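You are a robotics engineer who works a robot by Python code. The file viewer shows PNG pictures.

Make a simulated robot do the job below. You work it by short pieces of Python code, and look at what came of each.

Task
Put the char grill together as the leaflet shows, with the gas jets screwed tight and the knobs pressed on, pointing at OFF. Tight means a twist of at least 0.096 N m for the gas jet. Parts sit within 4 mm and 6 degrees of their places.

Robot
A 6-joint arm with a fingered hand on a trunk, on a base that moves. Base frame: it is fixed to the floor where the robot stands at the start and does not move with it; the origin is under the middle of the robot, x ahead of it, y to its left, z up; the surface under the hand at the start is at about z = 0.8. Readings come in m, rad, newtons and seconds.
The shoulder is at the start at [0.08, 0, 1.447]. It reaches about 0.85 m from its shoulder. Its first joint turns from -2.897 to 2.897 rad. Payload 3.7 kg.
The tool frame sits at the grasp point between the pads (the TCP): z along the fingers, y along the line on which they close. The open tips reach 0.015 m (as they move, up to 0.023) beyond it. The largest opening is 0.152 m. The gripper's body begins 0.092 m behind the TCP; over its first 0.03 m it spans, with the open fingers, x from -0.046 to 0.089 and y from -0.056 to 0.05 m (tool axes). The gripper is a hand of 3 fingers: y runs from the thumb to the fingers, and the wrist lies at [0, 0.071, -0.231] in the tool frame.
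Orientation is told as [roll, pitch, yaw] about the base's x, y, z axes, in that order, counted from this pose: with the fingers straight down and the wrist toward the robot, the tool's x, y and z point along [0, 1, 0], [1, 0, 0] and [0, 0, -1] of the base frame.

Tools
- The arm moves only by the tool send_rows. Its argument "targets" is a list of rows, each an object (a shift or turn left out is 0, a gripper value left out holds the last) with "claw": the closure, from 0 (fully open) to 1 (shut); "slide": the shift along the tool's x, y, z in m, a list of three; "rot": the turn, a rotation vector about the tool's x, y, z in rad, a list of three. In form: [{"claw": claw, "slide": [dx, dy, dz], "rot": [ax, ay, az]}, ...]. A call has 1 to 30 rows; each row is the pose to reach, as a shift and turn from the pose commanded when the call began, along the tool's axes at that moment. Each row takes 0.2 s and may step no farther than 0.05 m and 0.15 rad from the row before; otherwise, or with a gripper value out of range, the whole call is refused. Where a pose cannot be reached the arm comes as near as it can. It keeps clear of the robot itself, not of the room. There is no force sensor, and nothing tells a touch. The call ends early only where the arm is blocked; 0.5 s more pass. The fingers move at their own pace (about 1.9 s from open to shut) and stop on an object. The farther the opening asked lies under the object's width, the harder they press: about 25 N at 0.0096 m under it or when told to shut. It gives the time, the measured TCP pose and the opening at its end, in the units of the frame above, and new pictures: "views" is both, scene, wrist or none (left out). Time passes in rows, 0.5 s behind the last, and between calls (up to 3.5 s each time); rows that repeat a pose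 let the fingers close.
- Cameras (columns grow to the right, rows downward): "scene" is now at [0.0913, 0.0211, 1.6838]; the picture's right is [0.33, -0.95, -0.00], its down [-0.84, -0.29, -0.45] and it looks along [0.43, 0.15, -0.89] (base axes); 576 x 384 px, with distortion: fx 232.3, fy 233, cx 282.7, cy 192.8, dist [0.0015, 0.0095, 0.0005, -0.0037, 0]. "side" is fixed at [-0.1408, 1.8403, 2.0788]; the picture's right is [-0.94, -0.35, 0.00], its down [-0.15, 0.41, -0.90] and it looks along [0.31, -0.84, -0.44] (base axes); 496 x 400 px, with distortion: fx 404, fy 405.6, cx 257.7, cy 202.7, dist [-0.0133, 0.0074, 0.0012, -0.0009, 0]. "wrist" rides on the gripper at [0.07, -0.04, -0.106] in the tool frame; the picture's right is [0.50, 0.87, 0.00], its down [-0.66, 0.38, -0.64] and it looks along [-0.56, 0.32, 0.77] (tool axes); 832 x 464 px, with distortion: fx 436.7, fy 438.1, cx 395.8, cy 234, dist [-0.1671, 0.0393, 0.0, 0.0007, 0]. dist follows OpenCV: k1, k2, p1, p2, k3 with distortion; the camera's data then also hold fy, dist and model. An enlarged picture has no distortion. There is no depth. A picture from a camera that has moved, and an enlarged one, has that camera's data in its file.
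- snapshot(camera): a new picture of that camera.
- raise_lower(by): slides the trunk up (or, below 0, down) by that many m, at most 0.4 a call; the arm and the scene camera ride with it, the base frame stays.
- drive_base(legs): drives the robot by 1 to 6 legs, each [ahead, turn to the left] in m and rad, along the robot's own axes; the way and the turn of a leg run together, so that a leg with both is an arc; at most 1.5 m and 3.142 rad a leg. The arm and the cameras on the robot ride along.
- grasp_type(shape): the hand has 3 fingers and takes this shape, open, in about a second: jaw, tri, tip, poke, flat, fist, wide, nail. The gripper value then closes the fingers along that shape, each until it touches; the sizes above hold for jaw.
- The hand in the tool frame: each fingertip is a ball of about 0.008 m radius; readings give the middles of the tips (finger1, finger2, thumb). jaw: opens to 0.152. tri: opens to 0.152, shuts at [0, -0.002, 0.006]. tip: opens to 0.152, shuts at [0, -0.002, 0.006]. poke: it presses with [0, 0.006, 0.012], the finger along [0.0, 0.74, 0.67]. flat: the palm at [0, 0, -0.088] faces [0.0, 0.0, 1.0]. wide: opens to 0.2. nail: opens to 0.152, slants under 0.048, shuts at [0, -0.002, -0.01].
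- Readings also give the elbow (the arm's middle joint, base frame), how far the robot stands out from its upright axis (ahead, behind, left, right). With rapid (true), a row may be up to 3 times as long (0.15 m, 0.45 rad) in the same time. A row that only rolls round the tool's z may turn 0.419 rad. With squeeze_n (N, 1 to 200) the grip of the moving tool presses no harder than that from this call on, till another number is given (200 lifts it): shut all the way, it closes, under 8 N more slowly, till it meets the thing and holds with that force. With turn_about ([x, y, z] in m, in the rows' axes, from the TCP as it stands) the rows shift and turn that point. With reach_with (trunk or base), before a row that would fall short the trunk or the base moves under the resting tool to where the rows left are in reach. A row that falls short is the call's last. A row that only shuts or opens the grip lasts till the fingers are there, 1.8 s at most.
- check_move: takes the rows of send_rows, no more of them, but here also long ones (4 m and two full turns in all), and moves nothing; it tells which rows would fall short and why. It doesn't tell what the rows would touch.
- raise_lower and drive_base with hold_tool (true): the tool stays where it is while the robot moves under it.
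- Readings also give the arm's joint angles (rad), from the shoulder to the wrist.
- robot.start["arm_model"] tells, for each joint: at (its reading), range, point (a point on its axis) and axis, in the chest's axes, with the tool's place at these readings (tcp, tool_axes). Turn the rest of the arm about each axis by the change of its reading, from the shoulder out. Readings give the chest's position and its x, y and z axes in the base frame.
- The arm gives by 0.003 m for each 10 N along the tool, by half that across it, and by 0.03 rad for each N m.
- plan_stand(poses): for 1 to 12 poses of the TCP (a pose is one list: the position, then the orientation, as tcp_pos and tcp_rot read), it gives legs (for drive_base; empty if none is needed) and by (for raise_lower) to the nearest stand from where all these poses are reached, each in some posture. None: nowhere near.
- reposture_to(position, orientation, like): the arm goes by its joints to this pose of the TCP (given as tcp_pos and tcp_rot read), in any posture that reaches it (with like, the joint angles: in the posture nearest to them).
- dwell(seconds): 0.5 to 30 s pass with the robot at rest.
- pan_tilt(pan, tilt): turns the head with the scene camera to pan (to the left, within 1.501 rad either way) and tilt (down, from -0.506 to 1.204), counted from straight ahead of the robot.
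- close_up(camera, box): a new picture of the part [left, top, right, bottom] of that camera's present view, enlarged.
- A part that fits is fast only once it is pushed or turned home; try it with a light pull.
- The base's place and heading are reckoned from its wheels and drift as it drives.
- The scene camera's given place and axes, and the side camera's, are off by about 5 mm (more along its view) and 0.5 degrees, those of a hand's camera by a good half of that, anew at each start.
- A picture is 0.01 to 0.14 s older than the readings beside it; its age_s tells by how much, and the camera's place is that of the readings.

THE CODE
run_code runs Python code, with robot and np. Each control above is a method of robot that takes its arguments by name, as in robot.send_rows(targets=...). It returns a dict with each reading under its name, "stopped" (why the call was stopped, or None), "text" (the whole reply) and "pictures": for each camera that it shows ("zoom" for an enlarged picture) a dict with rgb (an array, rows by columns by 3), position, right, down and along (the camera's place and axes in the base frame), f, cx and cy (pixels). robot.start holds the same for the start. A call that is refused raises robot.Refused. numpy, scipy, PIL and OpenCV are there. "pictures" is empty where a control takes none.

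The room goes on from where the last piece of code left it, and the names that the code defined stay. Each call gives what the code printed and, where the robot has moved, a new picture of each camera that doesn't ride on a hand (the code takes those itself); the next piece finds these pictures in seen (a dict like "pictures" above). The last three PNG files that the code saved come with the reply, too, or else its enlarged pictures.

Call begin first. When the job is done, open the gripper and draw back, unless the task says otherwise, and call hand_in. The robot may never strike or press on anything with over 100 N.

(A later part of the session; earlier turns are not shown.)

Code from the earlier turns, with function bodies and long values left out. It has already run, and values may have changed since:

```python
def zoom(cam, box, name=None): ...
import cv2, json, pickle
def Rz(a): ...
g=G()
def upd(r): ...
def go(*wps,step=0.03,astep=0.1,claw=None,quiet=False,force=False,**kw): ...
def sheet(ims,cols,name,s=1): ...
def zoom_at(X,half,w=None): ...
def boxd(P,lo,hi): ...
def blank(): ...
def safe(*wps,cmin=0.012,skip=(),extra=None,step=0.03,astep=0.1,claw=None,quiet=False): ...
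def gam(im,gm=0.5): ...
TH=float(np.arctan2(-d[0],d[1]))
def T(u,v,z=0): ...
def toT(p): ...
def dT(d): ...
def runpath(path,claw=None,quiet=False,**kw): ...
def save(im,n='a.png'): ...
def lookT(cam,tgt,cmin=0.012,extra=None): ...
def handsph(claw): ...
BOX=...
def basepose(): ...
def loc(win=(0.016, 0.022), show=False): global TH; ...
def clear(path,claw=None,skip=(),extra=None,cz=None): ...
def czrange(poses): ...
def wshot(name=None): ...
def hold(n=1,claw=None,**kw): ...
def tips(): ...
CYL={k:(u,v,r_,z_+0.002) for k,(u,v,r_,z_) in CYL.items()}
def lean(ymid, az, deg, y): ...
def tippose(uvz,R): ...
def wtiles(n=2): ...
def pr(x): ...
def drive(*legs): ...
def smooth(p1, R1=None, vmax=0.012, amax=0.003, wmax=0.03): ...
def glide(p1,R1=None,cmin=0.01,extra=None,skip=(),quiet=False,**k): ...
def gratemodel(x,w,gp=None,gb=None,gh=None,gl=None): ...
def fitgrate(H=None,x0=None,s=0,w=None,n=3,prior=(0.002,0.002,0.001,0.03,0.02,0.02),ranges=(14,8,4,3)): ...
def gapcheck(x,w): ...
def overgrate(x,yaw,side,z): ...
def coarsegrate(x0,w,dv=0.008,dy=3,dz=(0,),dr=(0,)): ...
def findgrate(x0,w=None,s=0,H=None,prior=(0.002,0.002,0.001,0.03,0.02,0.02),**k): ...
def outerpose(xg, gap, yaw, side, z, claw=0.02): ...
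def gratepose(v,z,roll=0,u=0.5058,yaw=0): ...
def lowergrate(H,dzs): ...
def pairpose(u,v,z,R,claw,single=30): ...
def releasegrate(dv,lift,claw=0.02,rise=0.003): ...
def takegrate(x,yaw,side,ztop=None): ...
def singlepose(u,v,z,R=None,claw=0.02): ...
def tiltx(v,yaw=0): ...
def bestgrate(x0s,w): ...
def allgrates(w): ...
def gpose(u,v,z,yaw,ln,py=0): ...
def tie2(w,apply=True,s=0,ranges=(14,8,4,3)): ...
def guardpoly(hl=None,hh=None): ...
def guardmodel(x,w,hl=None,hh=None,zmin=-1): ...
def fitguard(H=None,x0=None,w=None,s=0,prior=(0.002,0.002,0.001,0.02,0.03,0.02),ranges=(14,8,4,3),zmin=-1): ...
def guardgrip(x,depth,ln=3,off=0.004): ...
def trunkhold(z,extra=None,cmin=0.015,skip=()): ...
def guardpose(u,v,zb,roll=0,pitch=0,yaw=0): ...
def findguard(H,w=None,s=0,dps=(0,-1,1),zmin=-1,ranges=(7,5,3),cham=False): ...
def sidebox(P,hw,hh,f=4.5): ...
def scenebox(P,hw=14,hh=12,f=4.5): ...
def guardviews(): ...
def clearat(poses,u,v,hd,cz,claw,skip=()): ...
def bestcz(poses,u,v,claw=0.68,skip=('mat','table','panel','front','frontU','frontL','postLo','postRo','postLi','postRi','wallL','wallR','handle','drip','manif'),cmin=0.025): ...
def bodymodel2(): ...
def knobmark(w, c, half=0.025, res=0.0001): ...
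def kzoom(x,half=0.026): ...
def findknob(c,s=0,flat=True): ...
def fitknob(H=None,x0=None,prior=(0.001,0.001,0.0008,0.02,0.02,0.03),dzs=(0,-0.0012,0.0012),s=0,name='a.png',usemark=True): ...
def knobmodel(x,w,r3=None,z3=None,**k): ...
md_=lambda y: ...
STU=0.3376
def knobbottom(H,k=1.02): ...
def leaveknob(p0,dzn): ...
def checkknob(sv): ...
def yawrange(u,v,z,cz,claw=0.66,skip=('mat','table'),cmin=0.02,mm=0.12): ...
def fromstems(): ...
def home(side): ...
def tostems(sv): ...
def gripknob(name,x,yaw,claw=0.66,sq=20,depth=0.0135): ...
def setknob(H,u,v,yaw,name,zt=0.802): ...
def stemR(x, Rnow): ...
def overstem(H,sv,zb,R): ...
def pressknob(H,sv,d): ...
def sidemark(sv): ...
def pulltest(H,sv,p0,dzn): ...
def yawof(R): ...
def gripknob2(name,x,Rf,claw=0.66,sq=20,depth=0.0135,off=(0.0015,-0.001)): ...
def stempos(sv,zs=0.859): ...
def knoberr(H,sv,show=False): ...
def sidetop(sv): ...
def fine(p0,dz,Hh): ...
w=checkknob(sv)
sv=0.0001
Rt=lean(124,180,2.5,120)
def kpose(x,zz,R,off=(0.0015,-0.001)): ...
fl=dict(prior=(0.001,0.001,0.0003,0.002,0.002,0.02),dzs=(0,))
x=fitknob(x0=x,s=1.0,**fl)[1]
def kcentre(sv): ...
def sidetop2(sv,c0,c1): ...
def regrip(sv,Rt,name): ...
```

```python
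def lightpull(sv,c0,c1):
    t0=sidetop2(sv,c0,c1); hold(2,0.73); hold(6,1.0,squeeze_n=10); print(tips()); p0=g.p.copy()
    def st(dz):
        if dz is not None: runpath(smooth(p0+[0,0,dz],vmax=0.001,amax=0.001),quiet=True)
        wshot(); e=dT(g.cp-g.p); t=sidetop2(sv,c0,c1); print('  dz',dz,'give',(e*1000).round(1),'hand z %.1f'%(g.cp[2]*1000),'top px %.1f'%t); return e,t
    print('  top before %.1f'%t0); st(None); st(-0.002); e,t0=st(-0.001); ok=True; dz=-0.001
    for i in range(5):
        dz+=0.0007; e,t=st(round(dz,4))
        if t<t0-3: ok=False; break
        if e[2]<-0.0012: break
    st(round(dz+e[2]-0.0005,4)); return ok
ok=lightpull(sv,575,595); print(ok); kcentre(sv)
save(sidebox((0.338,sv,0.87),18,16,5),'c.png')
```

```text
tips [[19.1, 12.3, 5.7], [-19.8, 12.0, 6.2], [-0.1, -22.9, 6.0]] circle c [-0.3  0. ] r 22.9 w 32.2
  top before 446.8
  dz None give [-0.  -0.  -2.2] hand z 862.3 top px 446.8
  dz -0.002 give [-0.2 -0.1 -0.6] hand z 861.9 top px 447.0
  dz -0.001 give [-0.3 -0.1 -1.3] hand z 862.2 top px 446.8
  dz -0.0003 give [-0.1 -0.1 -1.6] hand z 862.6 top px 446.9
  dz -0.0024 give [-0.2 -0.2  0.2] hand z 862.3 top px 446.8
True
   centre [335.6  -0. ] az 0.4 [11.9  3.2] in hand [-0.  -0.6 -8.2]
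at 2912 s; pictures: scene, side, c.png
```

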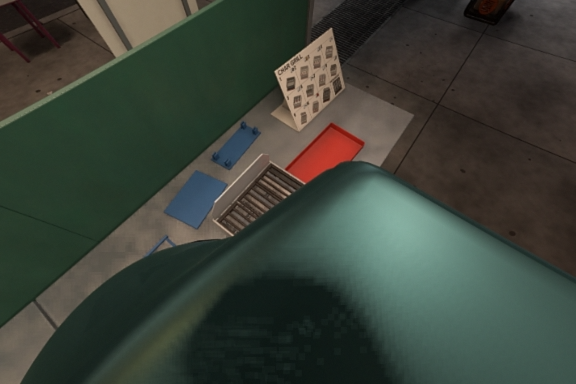

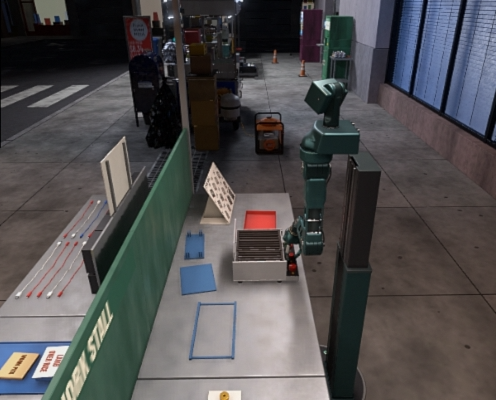

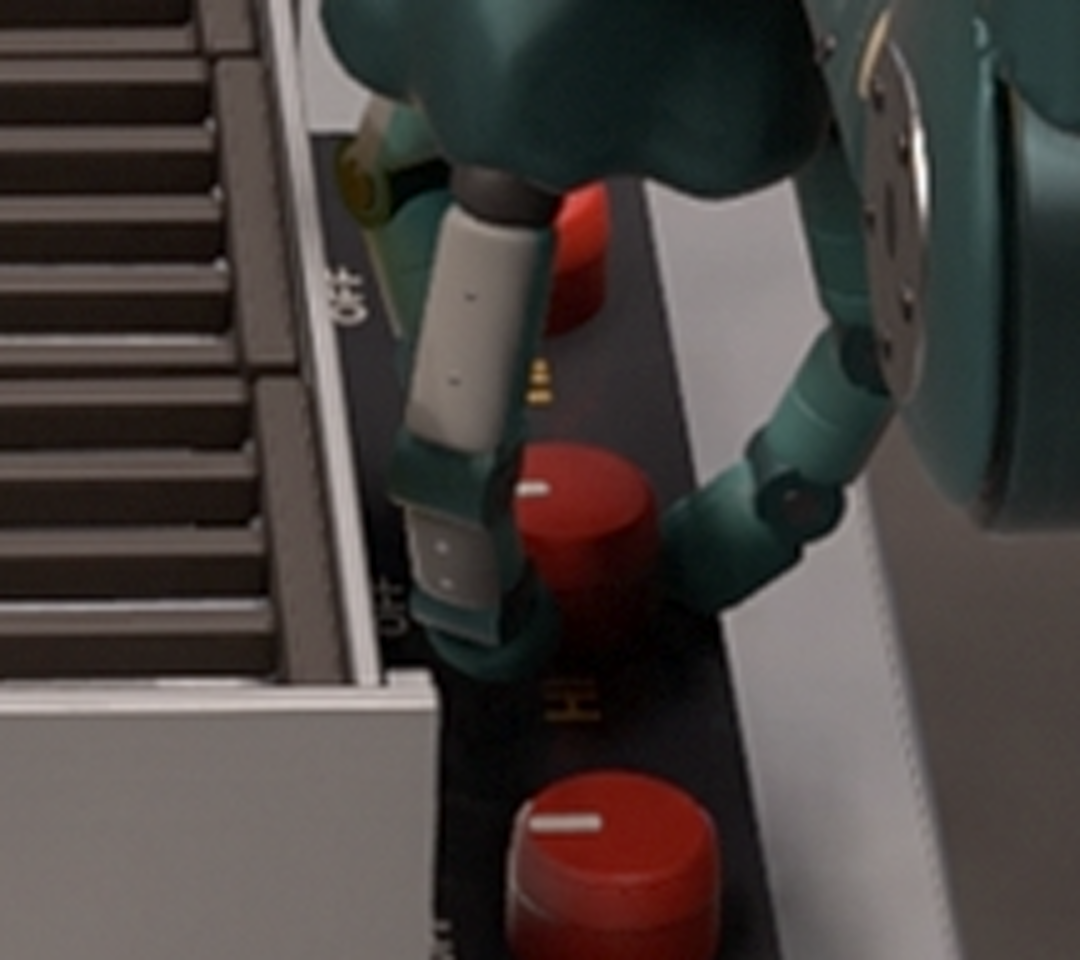

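```python
pn=g.p.copy()  # no-load pose
for dz in (0.002,-0.001,0.002,-0.001,0.0021,-0.0003):
    runpath(smooth(pn+[0,0,dz],vmax=0.001,amax=0.001),quiet=True); wshot()
    print(dz,'give',(dT(g.cp-g.p)*1000).round(1),'hand z %.1f'%(g.cp[2]*1000),'top px %.1f'%sidetop2(sv,575,595))
blank()
```

```text
0.002 give [-0.2 -0.2 -1.7] hand z 862.4 top px 446.7
-0.001 give [-0.2 -0.1 -0.1] hand z 861.0 top px 446.8
0.002 give [-0.6  0.4 -1.6] hand z 862.5 top px 446.7
-0.001 give [-0.7  0.2  1. ] hand z 862.1 top px 447.0
0.0021 give [-0.5  0.3 -1.5] hand z 862.7 top px 446.6
-0.0003 give [-0.4  0.1  0.4] hand z 862.2 top px 446.8
at 2919 s; pictures: scene, side, a.png
```

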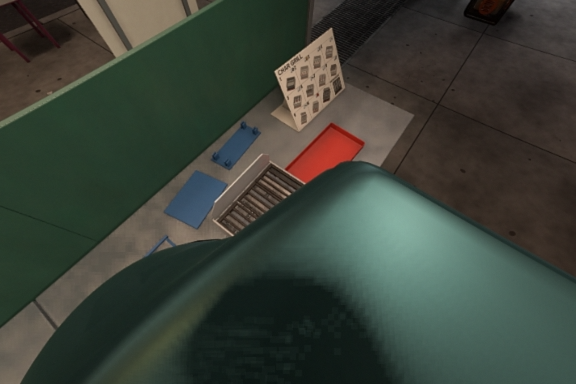

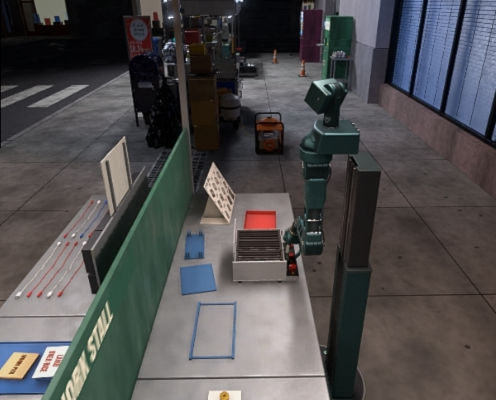

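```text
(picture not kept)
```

```python
def palm(sv,c0=705,c1=735):
    im=sidebox((0.338,sv,0.87),18,16,5).astype('f4'); r=im[150:250,c0:c1].mean((1,2)); lo,hi=np.median(r[:20]),np.median(r[-20:]); i=np.argmax(r>(lo+hi)/2)
    return 150+i-1+((lo+hi)/2-r[i-1])/(r[i]-r[i-1])
print('no load: palm %.1f'%palm(sv))
runpath(smooth(pn+[0,0,0.0021],vmax=0.001,amax=0.001),quiet=True); wshot()
print('pull: palm %.1f top %.1f'%(palm(sv),sidetop2(sv,575,595)),(dT(g.cp-g.p)*1000).round(1))
hold(5,0.70); wshot()
print('open: palm %.1f top %.1f'%(palm(sv),sidetop2(sv,575,595)),(dT(g.cp-g.p)*1000).round(1),tips()); kcentre(sv); blank()
```

```text
no load: palm 197.4
pull: palm 196.5 top 446.8 [-0.4  0.2 -1.5]
open: palm 187.0 top 446.5 [-0.7 -0.4 -0.4] tips [[26.8, 15.8, 5.8], [-26.0, 16.2, 5.9], [-0.1, -31.7, 5.9]] circle c [ 0.3 -0.5] r 31.2 w 45.3
   centre [334.8  -0.5] az 0.4 [11.9  3.1] in hand [ 0.4 -0.6 -6.7]
at 2923 s; pictures: scene, side, a.png
```

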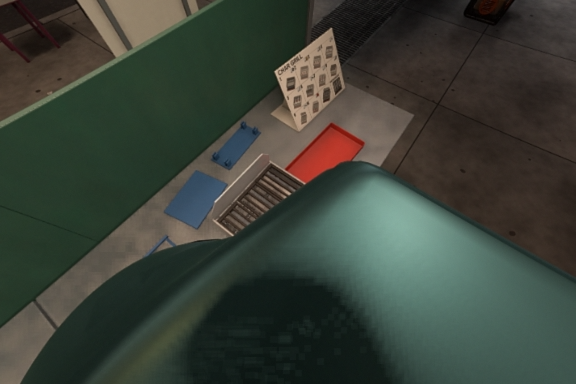

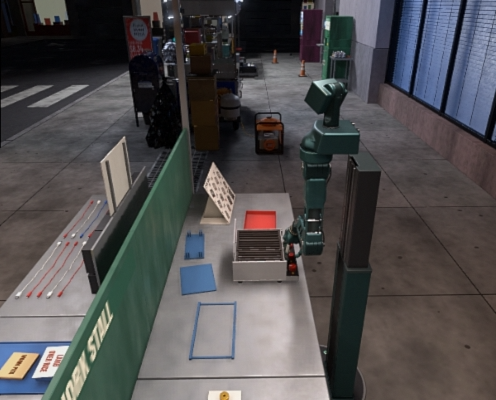

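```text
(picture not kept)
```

```python
g.free=True
go((g.p+[0,0,0.018],None),step=0.003,quiet=True); go((g.p+Rz(TH)@[-0.004,0,0.02],None),step=0.006,quiet=True)
print('top %.1f'%sidetop2(sv,575,595))
sv=-0.1021; Rt=lean(124,180,3,116)
safe(tippose((0.328,0.0,0.925),lean(124,180,3,119)),tippose((0.331,sv,0.925),Rt),cmin=0.002,step=0.012,quiet=True)
c=kcentre(sv)
for cl in (0.79,0.70):
    Hs=handsph(cl); p,R=tippose((STU,sv,0.8585),Rt); Q=toT(p+Hs[:,:3]@R.T)
    print(cl,[(k,round(float((boxd(Q,*BOX[k])-Hs[:,3]).min())*1000,1)) for k in ('postRo','front','wallR')])
print(np.round(g.r['joint angles'],2),czrange([tippose((STU,sv,0.8585),Rt)])[-3:])
save(gam(g.w['rgb'],0.8),'a.png'); save(sidebox((0.338,sv,0.87),18,16,5),'c.png')
```

```text
top 447.2
   centre [ 334.7 -101.9] az 1.1 [11.8  3.1] in hand [-1.   0.2 60.5]
0.79 [('postRo', 4.9), ('front', 5.3), ('wallR', 4.9)]
0.7 [('postRo', 3.7), ('front', 3.0), ('wallR', 3.1)]
[ 1.54  0.08  0.    1.72  0.36 -1.17  2.67] [(1.46, 0.39), (1.47, 0.41), (1.48, 0.43)]
at 2928 s; pictures: scene, side, a.png, c.png
```

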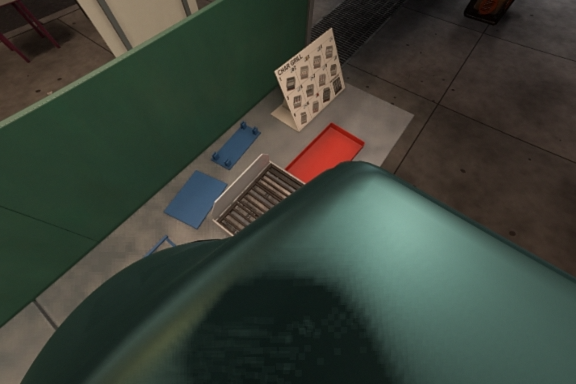

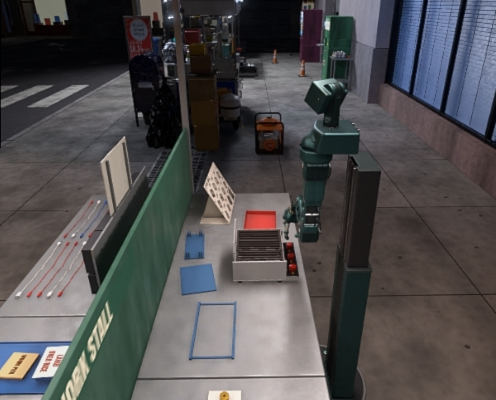

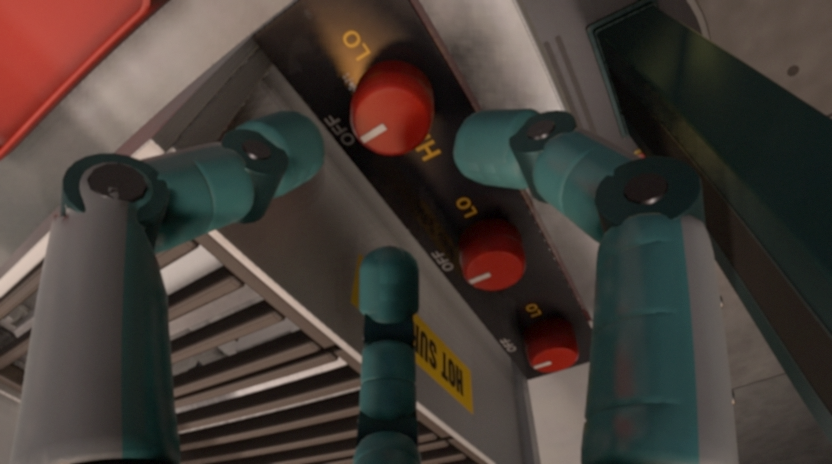

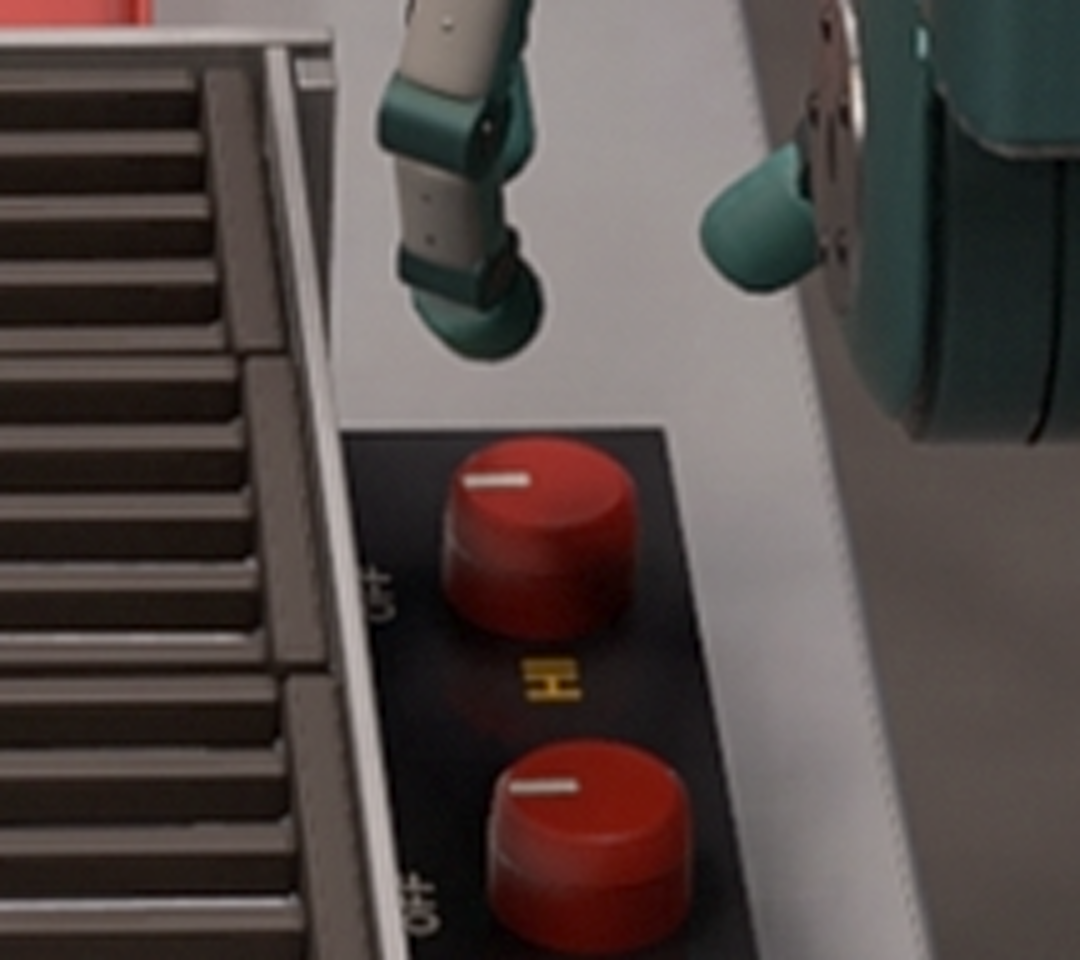

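```python
Pl=T(STU,0.1023,0); TH=TH-0.0142; g.O=g.O+(Pl-T(STU,0.1023,0)); print(np.degrees(TH))
Rt=lean(124,180,3,116.3); c=kcentre(sv)
glide(*tippose((c[0],c[1],0.90),Rt),cmin=0.002,quiet=True)
regrip(sv,Rt,'kR')
save(gam(g.w['rgb'],0.8),'a.png'); save(sidebox((0.338,sv,0.87),18,16,5),'c.png')
```

```text
17.035049011066224
   centre [ 337.6 -101.9] az 1.7 [11.8  3.1] in hand [-1.   0.3 60.5]
   centre [ 337.  -102.2] az 1.7 [11.8  3.1] in hand [ 2.   1.  35.6]
   centre [ 336.7 -102. ] az 1.8 [11.8  3.1] in hand [ 0.5  0.6 13.5]
   centre [ 337.4 -101.8] az 1.7 [11.8  3. ] in hand [-1.1 -0.6 -1.6]
   centre [ 336.6 -102.5] az 1.8 [11.8  3.1] in hand [-0.2 -0.9 -5.2]
give [-0.7 -0.   0.8]
at 2935 s; pictures: scene, side, a.png, c.png
```

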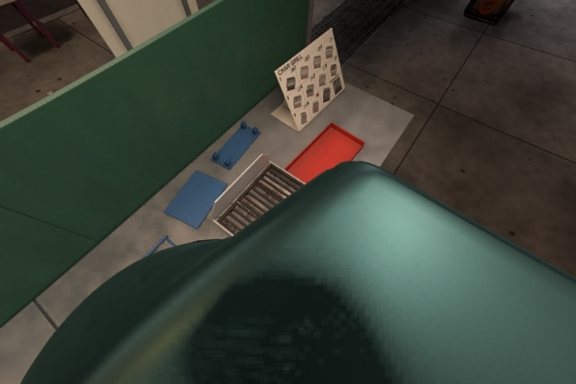

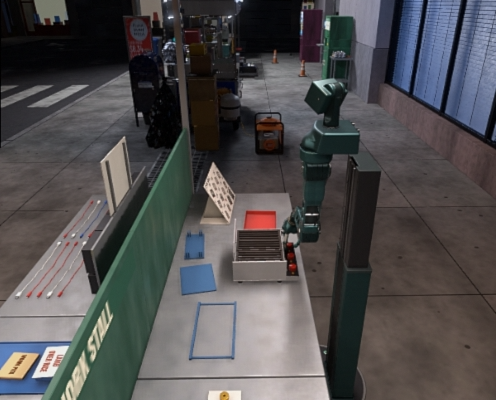

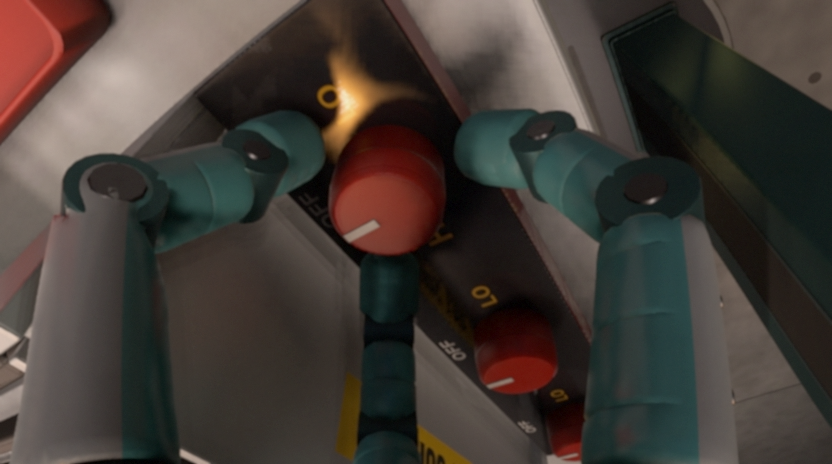

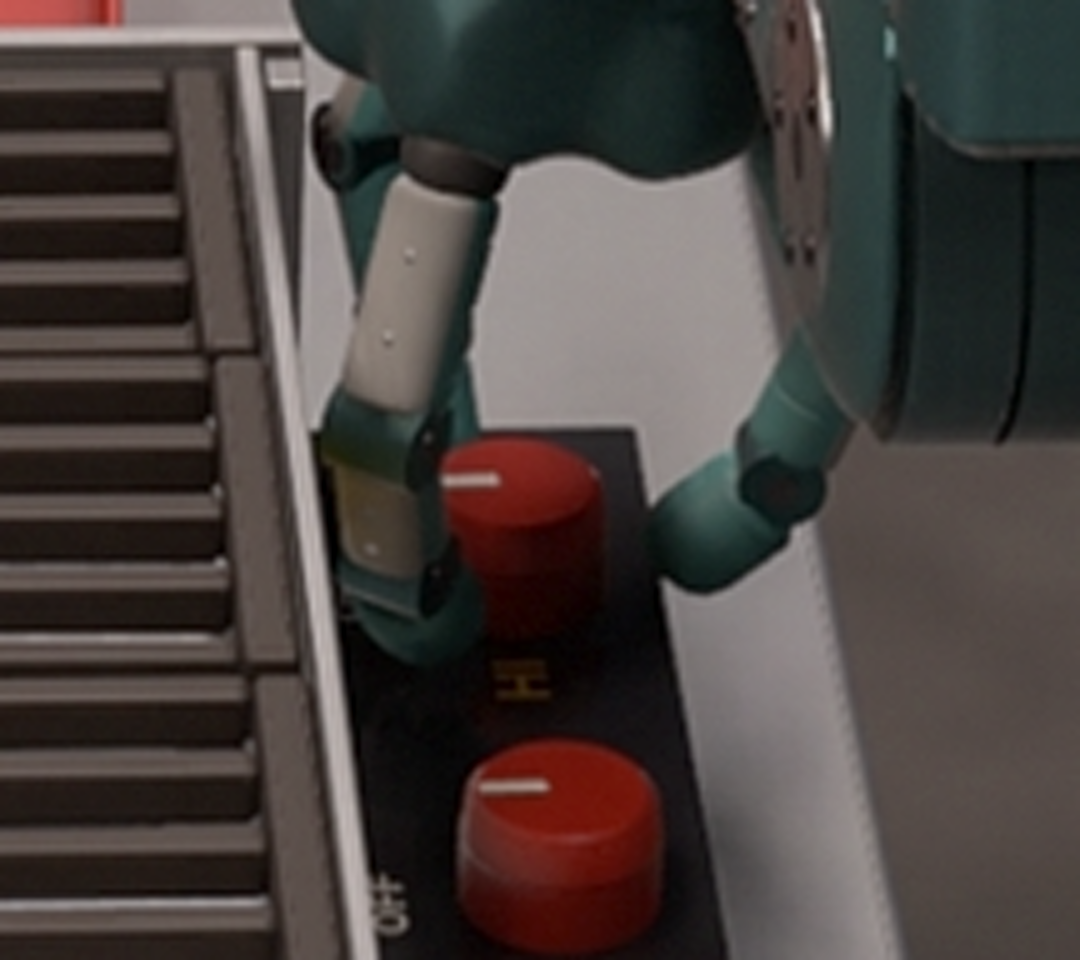

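```python
def palm(sv,c0=645,c1=665,r0=140):
    im=sidebox((0.338,sv,0.87),18,16,5).astype('f4'); r=im[r0:r0+90,c0:c1].mean((1,2)); lo,hi=np.median(r[:15]),np.median(r[-20:]); i=np.argmax(r>(lo+hi)/2)
    return r0+i-1+((lo+hi)/2-r[i-1])/(r[i]-r[i-1])
def rep(t):
    wshot(); a,b=palm(sv),sidetop2(sv,520,540); e=dT(g.cp-g.p); print(t,'palm %.1f top %.1f'%(a,b),'give',(e*1000).round(1)); return a,b,e
a0,b0,_=rep('free'); p0=g.p.copy()
hold(2,0.73); hold(6,1.0,squeeze_n=10); print(tips()); a,b,e=rep('closed'); dz=0
for i in range(4):
    pull=(a-a0)/4.6+dz*1000
    print('   pull est mm %.1f'%pull)
    if b<b0-3 or pull>1.3 or e[2]<-0.0016: break
    dz+=0.0005; runpath(smooth(p0+[0,0,dz],vmax=0.001,amax=0.001),quiet=True); a,b,e=rep('dz %.4f'%dz)
if b>=b0-3:
    hold(5,0.70); rep('open'); print(tips()); kcentre(sv)
blank()
```

```text
free palm 180.7 top 439.0 give [-0.7 -0.   0.8]
tips [[20.2, 11.7, 5.1], [-20.5, 11.6, 6.4], [0.1, -24.3, 5.5]] circle c [-0.1 -0.6] r 23.7 w 32.9
closed palm 184.1 top 439.1 give [-0.5 -0.1  0.3]
   pull est mm 0.8
dz 0.0005 palm 184.2 top 439.0 give [-0.5 -0.2 -0.2]
   pull est mm 1.3
dz 0.0010 palm 183.7 top 439.0 give [-0.5 -0.1 -0.3]
   pull est mm 1.6
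open palm 179.6 top 439.2 give [-0.5 -0.3  0.2]
tips [[26.9, 15.6, 6.5], [-27.5, 15.1, 5.3], [-0.2, -31.4, 6.1]] circle c [-0.2 -0.1] r 31.3 w 45.6
   centre [ 337.  -102.1] az 1.6 [11.8  3.1] in hand [-0.6 -0.3 -4.8]
at 2940 s; pictures: scene, side, a.png
```

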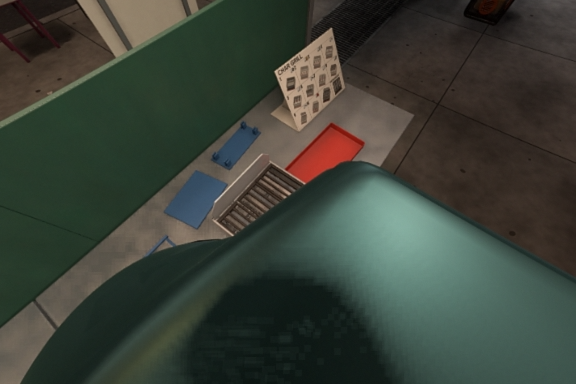

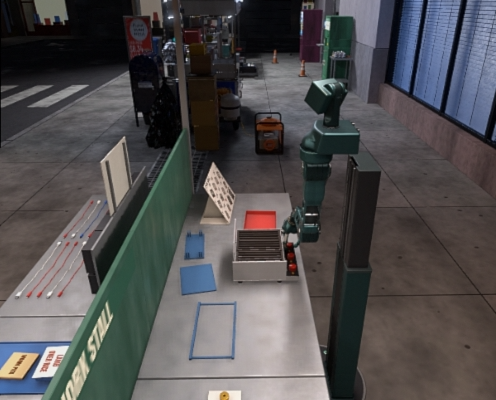

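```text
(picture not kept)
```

```python
g.free=True
go((g.p+[0,0,0.018],None),step=0.003,quiet=True); go((g.p+Rz(TH)@[-0.004,0,0.02],None),step=0.006,quiet=True)
safe(tippose((0.325,sv,0.94),Rt),cmin=0.002,step=0.01,quiet=True); kcentre(sv)
fromstems(); home(1)
save(sidebox((0.48,0.0,0.9),41,33,2.0),'c.png')
```

```text
centre [ 336.8 -101.7] az 1.8 [11.8  3. ] in hand [-7.5 -2.9 76. ]
at 2967 s; pictures: scene, side
```

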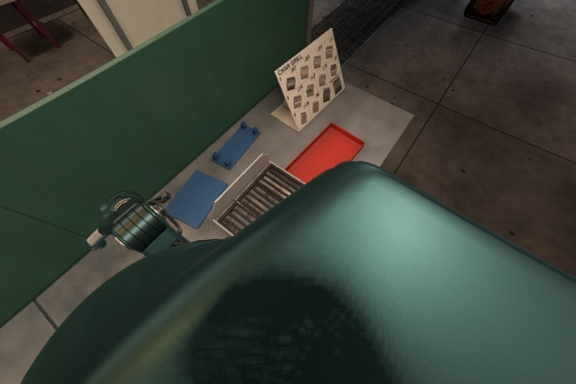

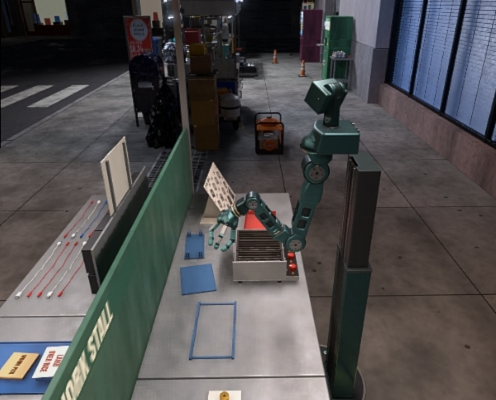

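```python
hold(4,0.0)
try:
    lookT((0.50,0.16,1.22),(0.49,0.0,0.92),cmin=0.04)
except Exception as e:
    print(e); lookT((0.50,0.22,1.2),(0.49,0.0,0.92),cmin=0.04)
w=wtiles(3); x=tie2(w,apply=True); w=wtiles(3); x=tie2(w,apply=False); gs=allgrates(w)
save(gam(w['rgb'],0.8),'a.png')
```

```text
no look pose [(0.0319, 'guard', (13, 17)), (0.0293, 'guard', (12, 17)), (0.0248, 'guardS', (17, 11)), (0.0342, 'guard', (12, 17)), (0.0143, 'guardS', (17, 11)), (0.0379, 'guard', (12, 17)), 'self', 'self']
Traceback (most recent call last):
  File "code400", line 5, in <module>
    print(e); lookT((0.50,0.22,1.2),(0.49,0.0,0.92),cmin=0.04)
              ~~~~~^^^^^^^^^^^^^^^^^^^^^^^^^^^^^^^^^^^^^^^^^^^
  File "code41", line 20, in lookT
    raise RuntimeError('no look pose %s'%err)
RuntimeError: no look pose [(0.0087, 'guard', (14, 17)), (0.0127, 'guard', (14, 17)), (0.006, 'guard', (13, 17)), (0.0046, 'guard', (13, 17)), (0.0048, 'guard', (13, 17)), (0.0197, 'guard', (14, 17)), (0.0283, 'guard', (14, 17)), 'self', 'self']
at 2969 s; pictures: scene, side
```

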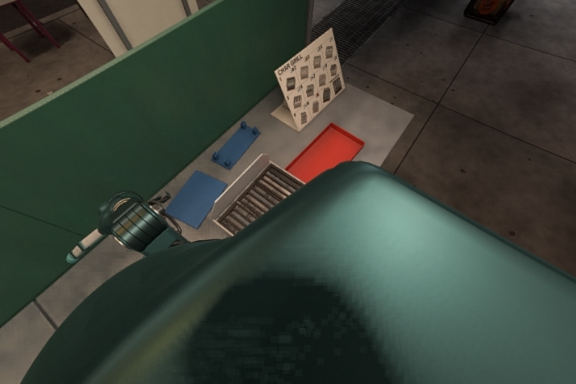

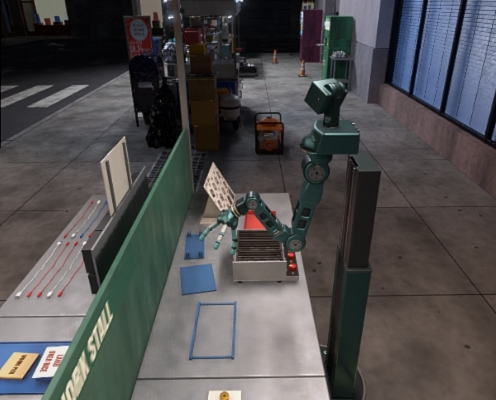

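```python
for cam in [(0.50,0.10,1.27),(0.50,0.16,1.26),(0.52,0.05,1.26),(0.5,0.16,1.24)]:
    try:
        lookT(cam,(0.49,0.0,0.92),cmin=0.04); print('ok',cam); break
    except RuntimeError as e: print(e)
w=wtiles(3); x=tie2(w,apply=True); w=wtiles(3); x=tie2(w,apply=False); gs=allgrates(w)
save(gam(w['rgb'],0.8),'a.png')
```

```text
no look pose [(0.0357, 'guard', (15, 11)), (0.0258, 'guard', (15, 11)), (0.0211, 'guard', (16, 11)), (0.0187, 'guard', (15, 11))]
at T [0.4953 0.0977 1.1428] yaw 145.1 d [ 1.  -0.2  0.9] da [-1.  4.  3.] w 0.1514 cz 1.4718
ok (0.5, 0.16, 1.26)
body [499.8   1.1 900. ] mm, [-0.33  0.11 -0.  ] deg (0.46, 174) sd [0.  0.1 0.1 0.8 1.7 0.5]
body [500.  -0. 900.] mm, [-0.32  0.14 -0.01] deg (0.45, 174) sd [0.  0.1 0.1 0.8 1.6 0.5]
grate [505.8 103.  930.9] mm, [ 0.72 -0.04  0.03] deg (0.44, 136) in hand [-158.1  114.1   83.1] 
grate [505.4  -0.7 933.8] mm, [ 1.22  0.01 -0.38] deg (0.52, 158) in hand [-140.1   63.2  171.8] 
grate [505.9 -95.4 941.5] mm, [ 1.59  0.06 -0.09] deg (0.96, 159) in hand [-120.6   13.5  250.3]
at 2974 s; pictures: scene, side, a.png
```

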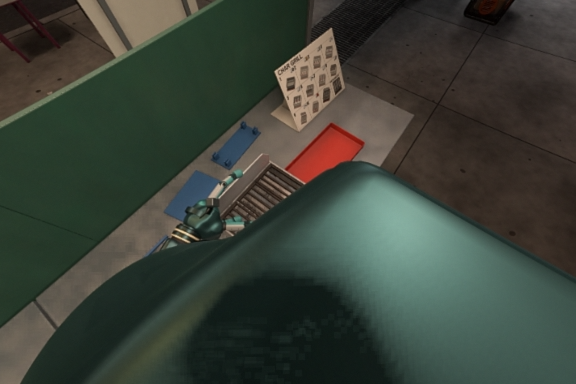

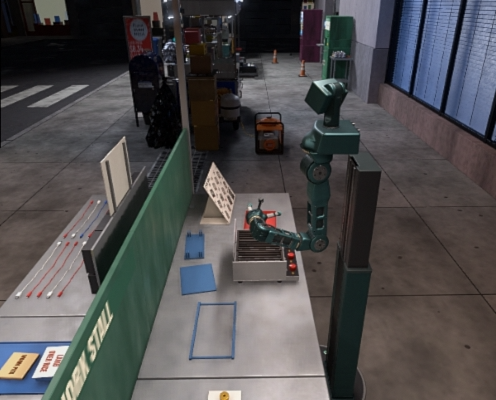

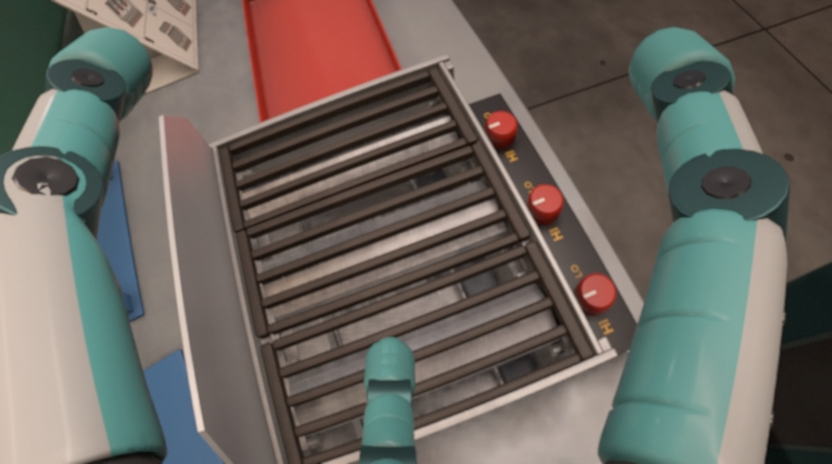

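```python
ims=[]
for P in [(0.395,-0.05,0.929),(0.615,-0.05,0.929),(0.395,-0.14,0.929),(0.615,-0.14,0.929),(0.395,0.05,0.929),(0.615,0.05,0.929)]:
    z=zoom_at(T(*P),0.035,w); im=gam(z['rgb'],0.7).copy()
    for v0 in (0.104,-0.0019,-0.104):
        for uu in (0.505-0.117,0.505+0.117):
            pass
    ims.append(im)
sheet(ims,2,'a.png',0.75)
save(sidebox((0.40,0.0,0.92),20,24,3.5),'b.png'); save(sidebox((0.60,0.0,0.95),20,24,3.5),'c.png')
```

```text
at 2974 s; pictures: a.png, b.png, c.png
```

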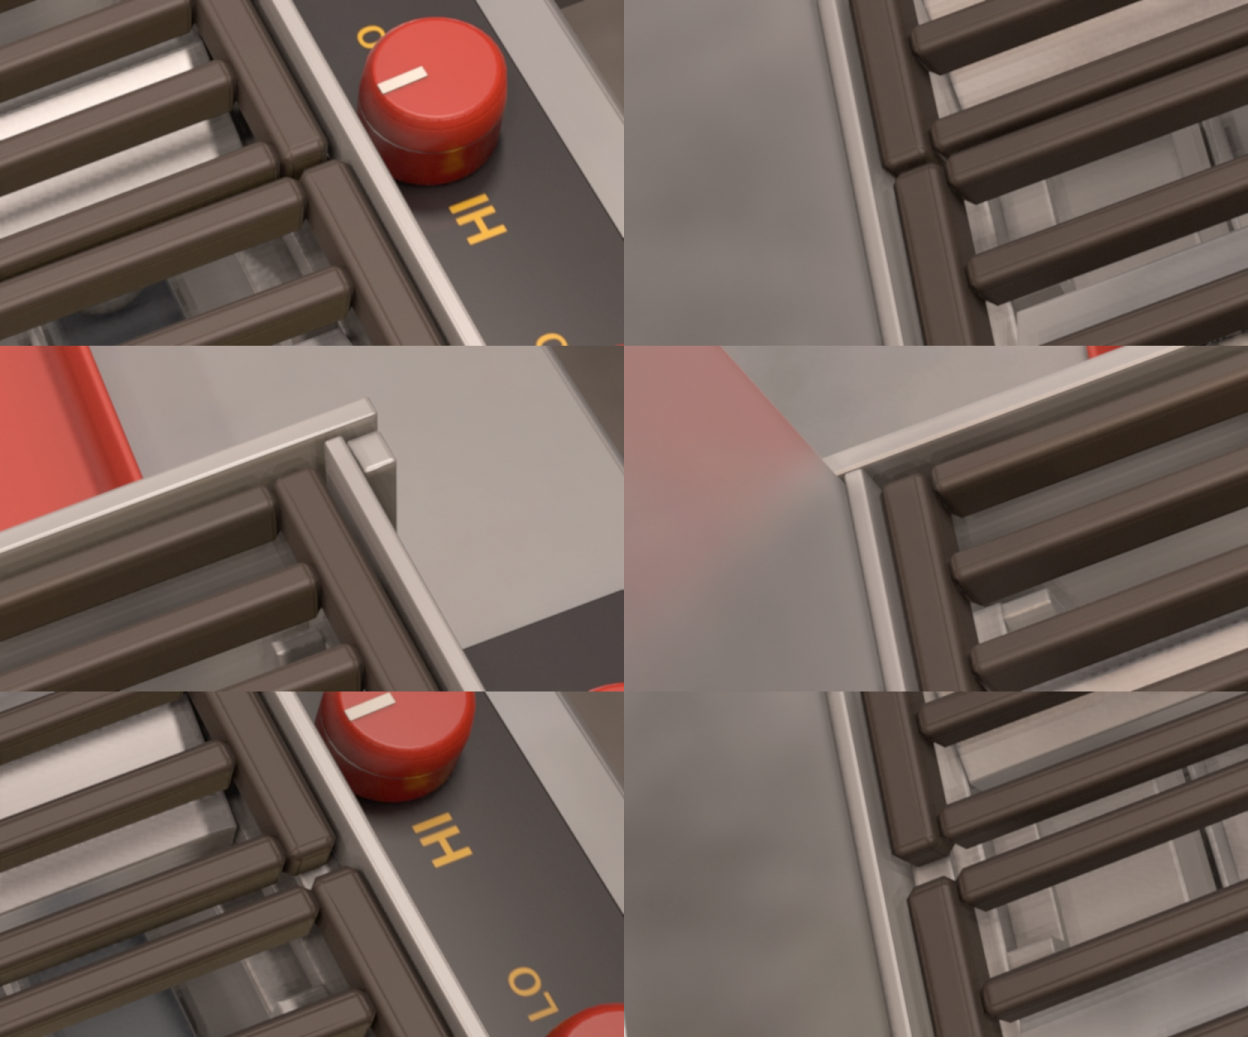

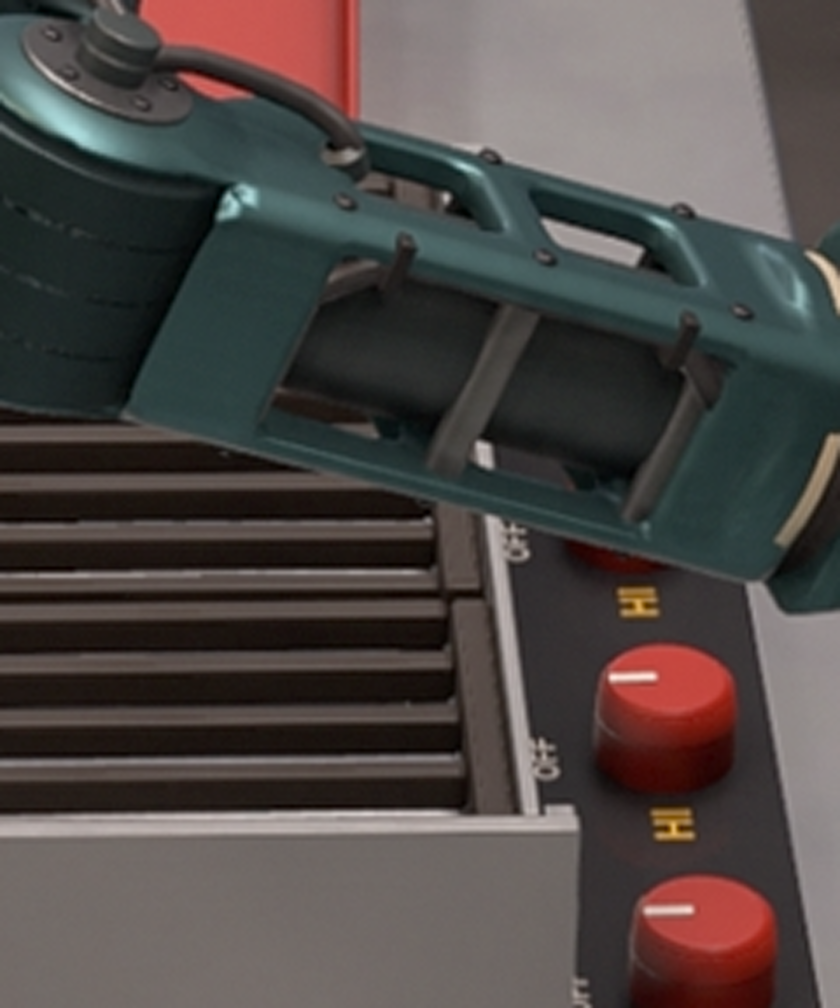

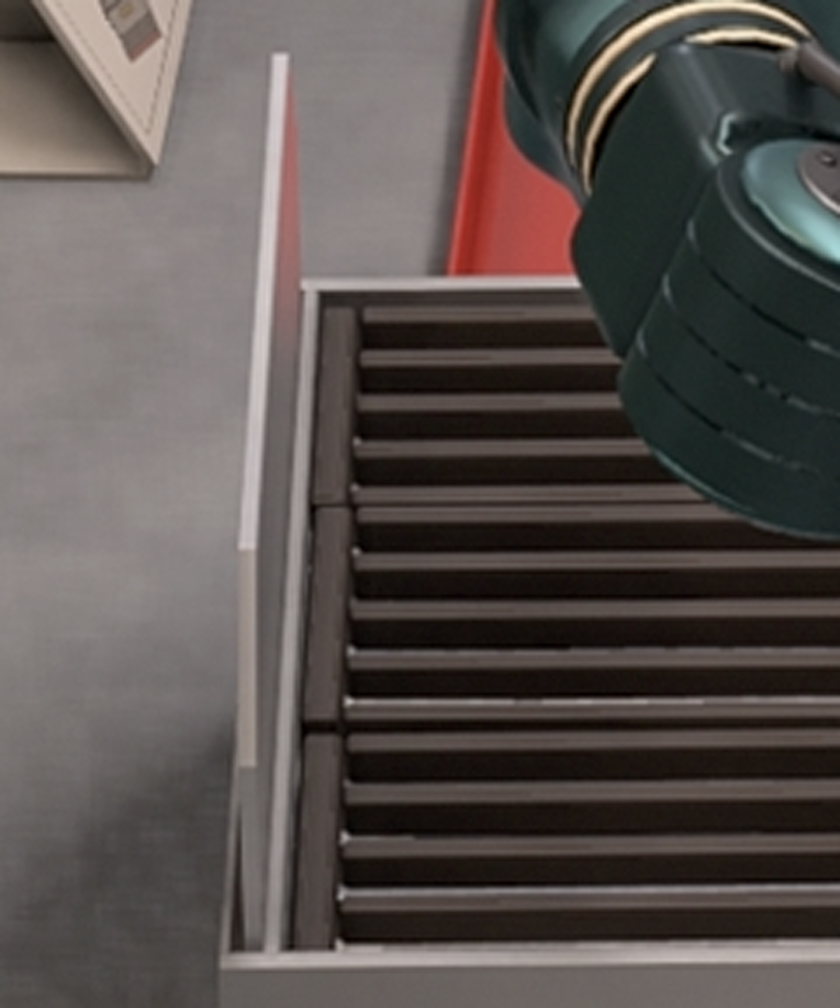

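```python
for cam in [(0.66,-0.15,1.2),(0.62,-0.12,1.22),(0.60,-0.05,1.22),(0.58,0.0,1.24)]:
    try:
        print(BOX['leaflet']); c=(np.array(BOX['leaflet'][0])+np.array(BOX['leaflet'][1]))/2
        lookT(cam,(c[0],c[1],0.92),cmin=0.05); print('ok',cam); break
    except RuntimeError as e: print(e)
w=wshot(); save(gam(w['rgb'],0.8),'a.png')
z=zoom('scene',[270,20,355,135]); save(z['rgb'],'b.png')
```

```text
([0.68, -0.92, 0.8], [0.9, -0.46, 1.1])
no look pose [(-0.014, 'guardS', (16, 8)), (-0.0133, 'guard', (16, 8)), (-0.0148, 'guard', (23, 1)), (-0.0118, 'guardS', (6, 11)), (-0.0084, 'guard', (14, 8)), (-0.022, 'guard', (24, 1)), (-0.024, 'guard', (23, 1)), (-0.025, 'guard', (25, 2)), (-0.026, 'guard', (25, 2)), (-0.0282, 'guard', (18, 0)), (-0.0263, 'guardS', (24, 2)), (-0.0252, 'guardS', (24, 2))]
([0.68, -0.92, 0.8], [0.9, -0.46, 1.1])
no look pose [(-0.014, 'guard', (16, 20)), (-0.0132, 'guard', (16, 19)), (-0.0132, 'guard', (17, 19)), (-0.0142, 'guard', (18, 20)), (-0.0149, 'guard', (16, 21)), (-0.0185, 'guard', (26, 1)), (-0.0212, 'guard', (25, 1)), (-0.0233, 'guardS', (26, 1)), (-0.0268, 'guard', (28, 2)), (-0.025, 'guardS', (28, 2)), (-0.0129, 'guard', (9, 18)), (-0.012, 'guard', (9, 18))]
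([0.68, -0.92, 0.8], [0.9, -0.46, 1.1])
no look pose [(0.0231, 'guard', (9, 11)), (0.0176, 'guard', (20, 4)), (0.0097, 'guard', (9, 11)), (0.0011, 'guard', (20, 4)), (-0.0017, 'guard', (9, 11)), (-0.0069, 'guard', (7, 11)), (-0.0099, 'guard', (8, 11)), (-0.0078, 'guard', (7, 11)), (-0.0134, 'guard', (25, 20)), (-0.0145, 'guard', (25, 21)), (-0.0135, 'guard', (27, 20)), (-0.0136, 'guard', (21, 21)), (-0.0141, 'guard', (16, 20)), (-0.0153, 'guard', (19, 22)), (-0.015, 'guard', (15, 21)), (-0.0136, 'guard', (14, 21)), (-0.0132, 'guard', (11, 20)), (-0.0126, 'guard', (10, 18))]
([0.68, -0.92, 0.8], [0.9, -0.46, 1.1])
no look pose [(0.0388, 'guard', (7, 11)), (0.0308, 'guard', (7, 11)), (0.0489, 'guard', (7, 11)), (0.0243, 'guard', (7, 11)), (0.0323, 'guard', (17, 4)), (0.0197, 'guard', (7, 11)), (0.017, 'guard', (7, 11)), (0.0231, 'guard', (17, 4)), (0.0309, 'guard', (18, 4)), (-0.0125, 'guardS', (22, 18)), (-0.0128, 'guard', (24, 18)), (-0.014, 'guard', (25, 20)), (-0.012, 'guard', (26, 18)), (-0.0133, 'guardS', (21, 20)), (-0.0141, 'guard', (20, 21)), (-0.013, 'guard', (18, 21)), (-0.0128, 'guard', (11, 18)), (-0.0126, 'guard', (11, 19)), (-0.0121, 'guard', (10, 18))]
at 2974 s; pictures: a.png, b.png
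```

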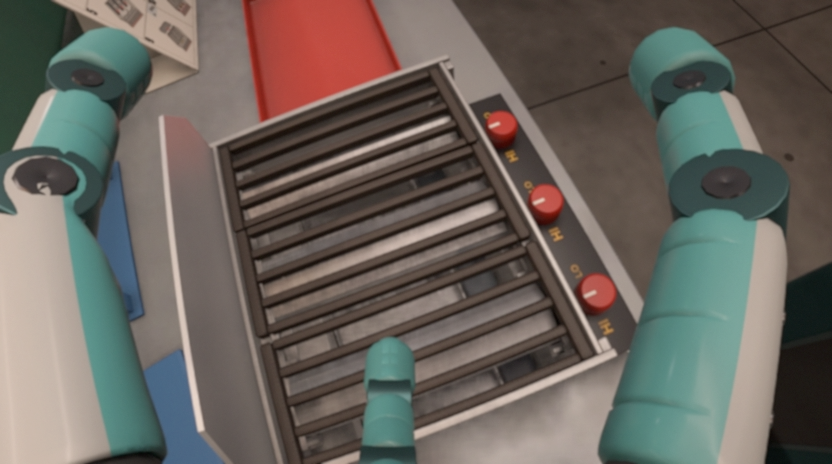

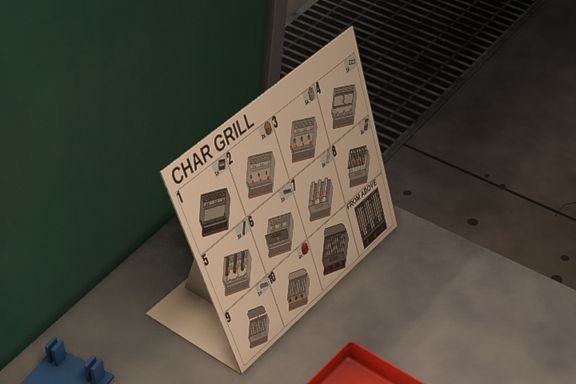

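```python
home(1); print(toT(g.p),np.round(g.r['joint angles'],2),g.r['width'])
drive([-0.30,0]); print(basepose(),toT(g.p),g.r['stopped'])
r=robot.pan_tilt(pan=-0.55,tilt=0.85); blank()
```

```text
[0.6909 0.3473 1.1519] [-0.   0.1  0.   2.4 -0.  -1.5 -2.3] 0.1514
base (array([-0.095,  0.287]), np.float64(-1.678373366072889)) stopped None tcp [0.3943 0.3478 1.1502]
(array([-0.095,  0.287]), np.float64(-1.678373366072889)) [0.3943 0.3478 1.1502] None
at 2983 s; pictures: scene, side, a.png
```

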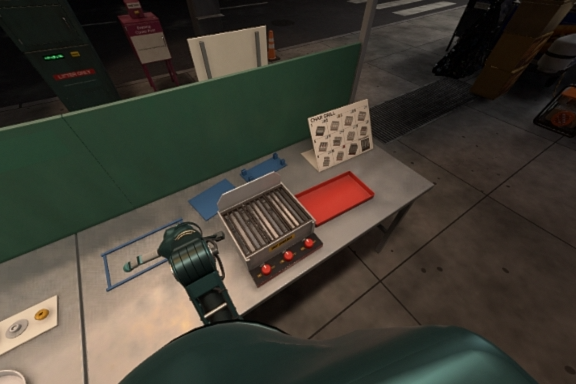

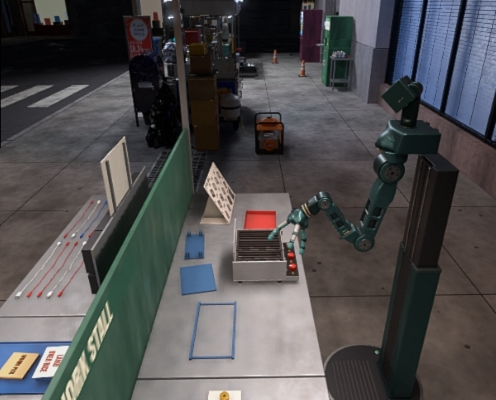

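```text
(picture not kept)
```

```python
z1=zoom('scene',[200,160,335,295]); save(cv2.resize(gam(z1['rgb'],0.75),None,fx=1.8,fy=1.8,interpolation=cv2.INTER_CUBIC),'a.png')
drive([-0.15,0]); upd(robot.dwell(seconds=5))
z2=zoom('side',[222,212,312,290]); save(cv2.resize(gam(z2['rgb'],0.8),None,fx=2,fy=2,interpolation=cv2.INTER_CUBIC),'b.png')
z3=zoom('side',[150,155,340,380]); save(cv2.resize(z3['rgb'],None,fx=2,fy=2,interpolation=cv2.INTER_CUBIC),'c.png'); print(g.r['width'])
```

```text
base (array([-0.2448,  0.2964]), np.float64(-1.334598688994382)) stopped None tcp [0.2446 0.3516 1.1497]
0.1514
at 2989 s; pictures: scene, side, a.png, b.png, c.png
```

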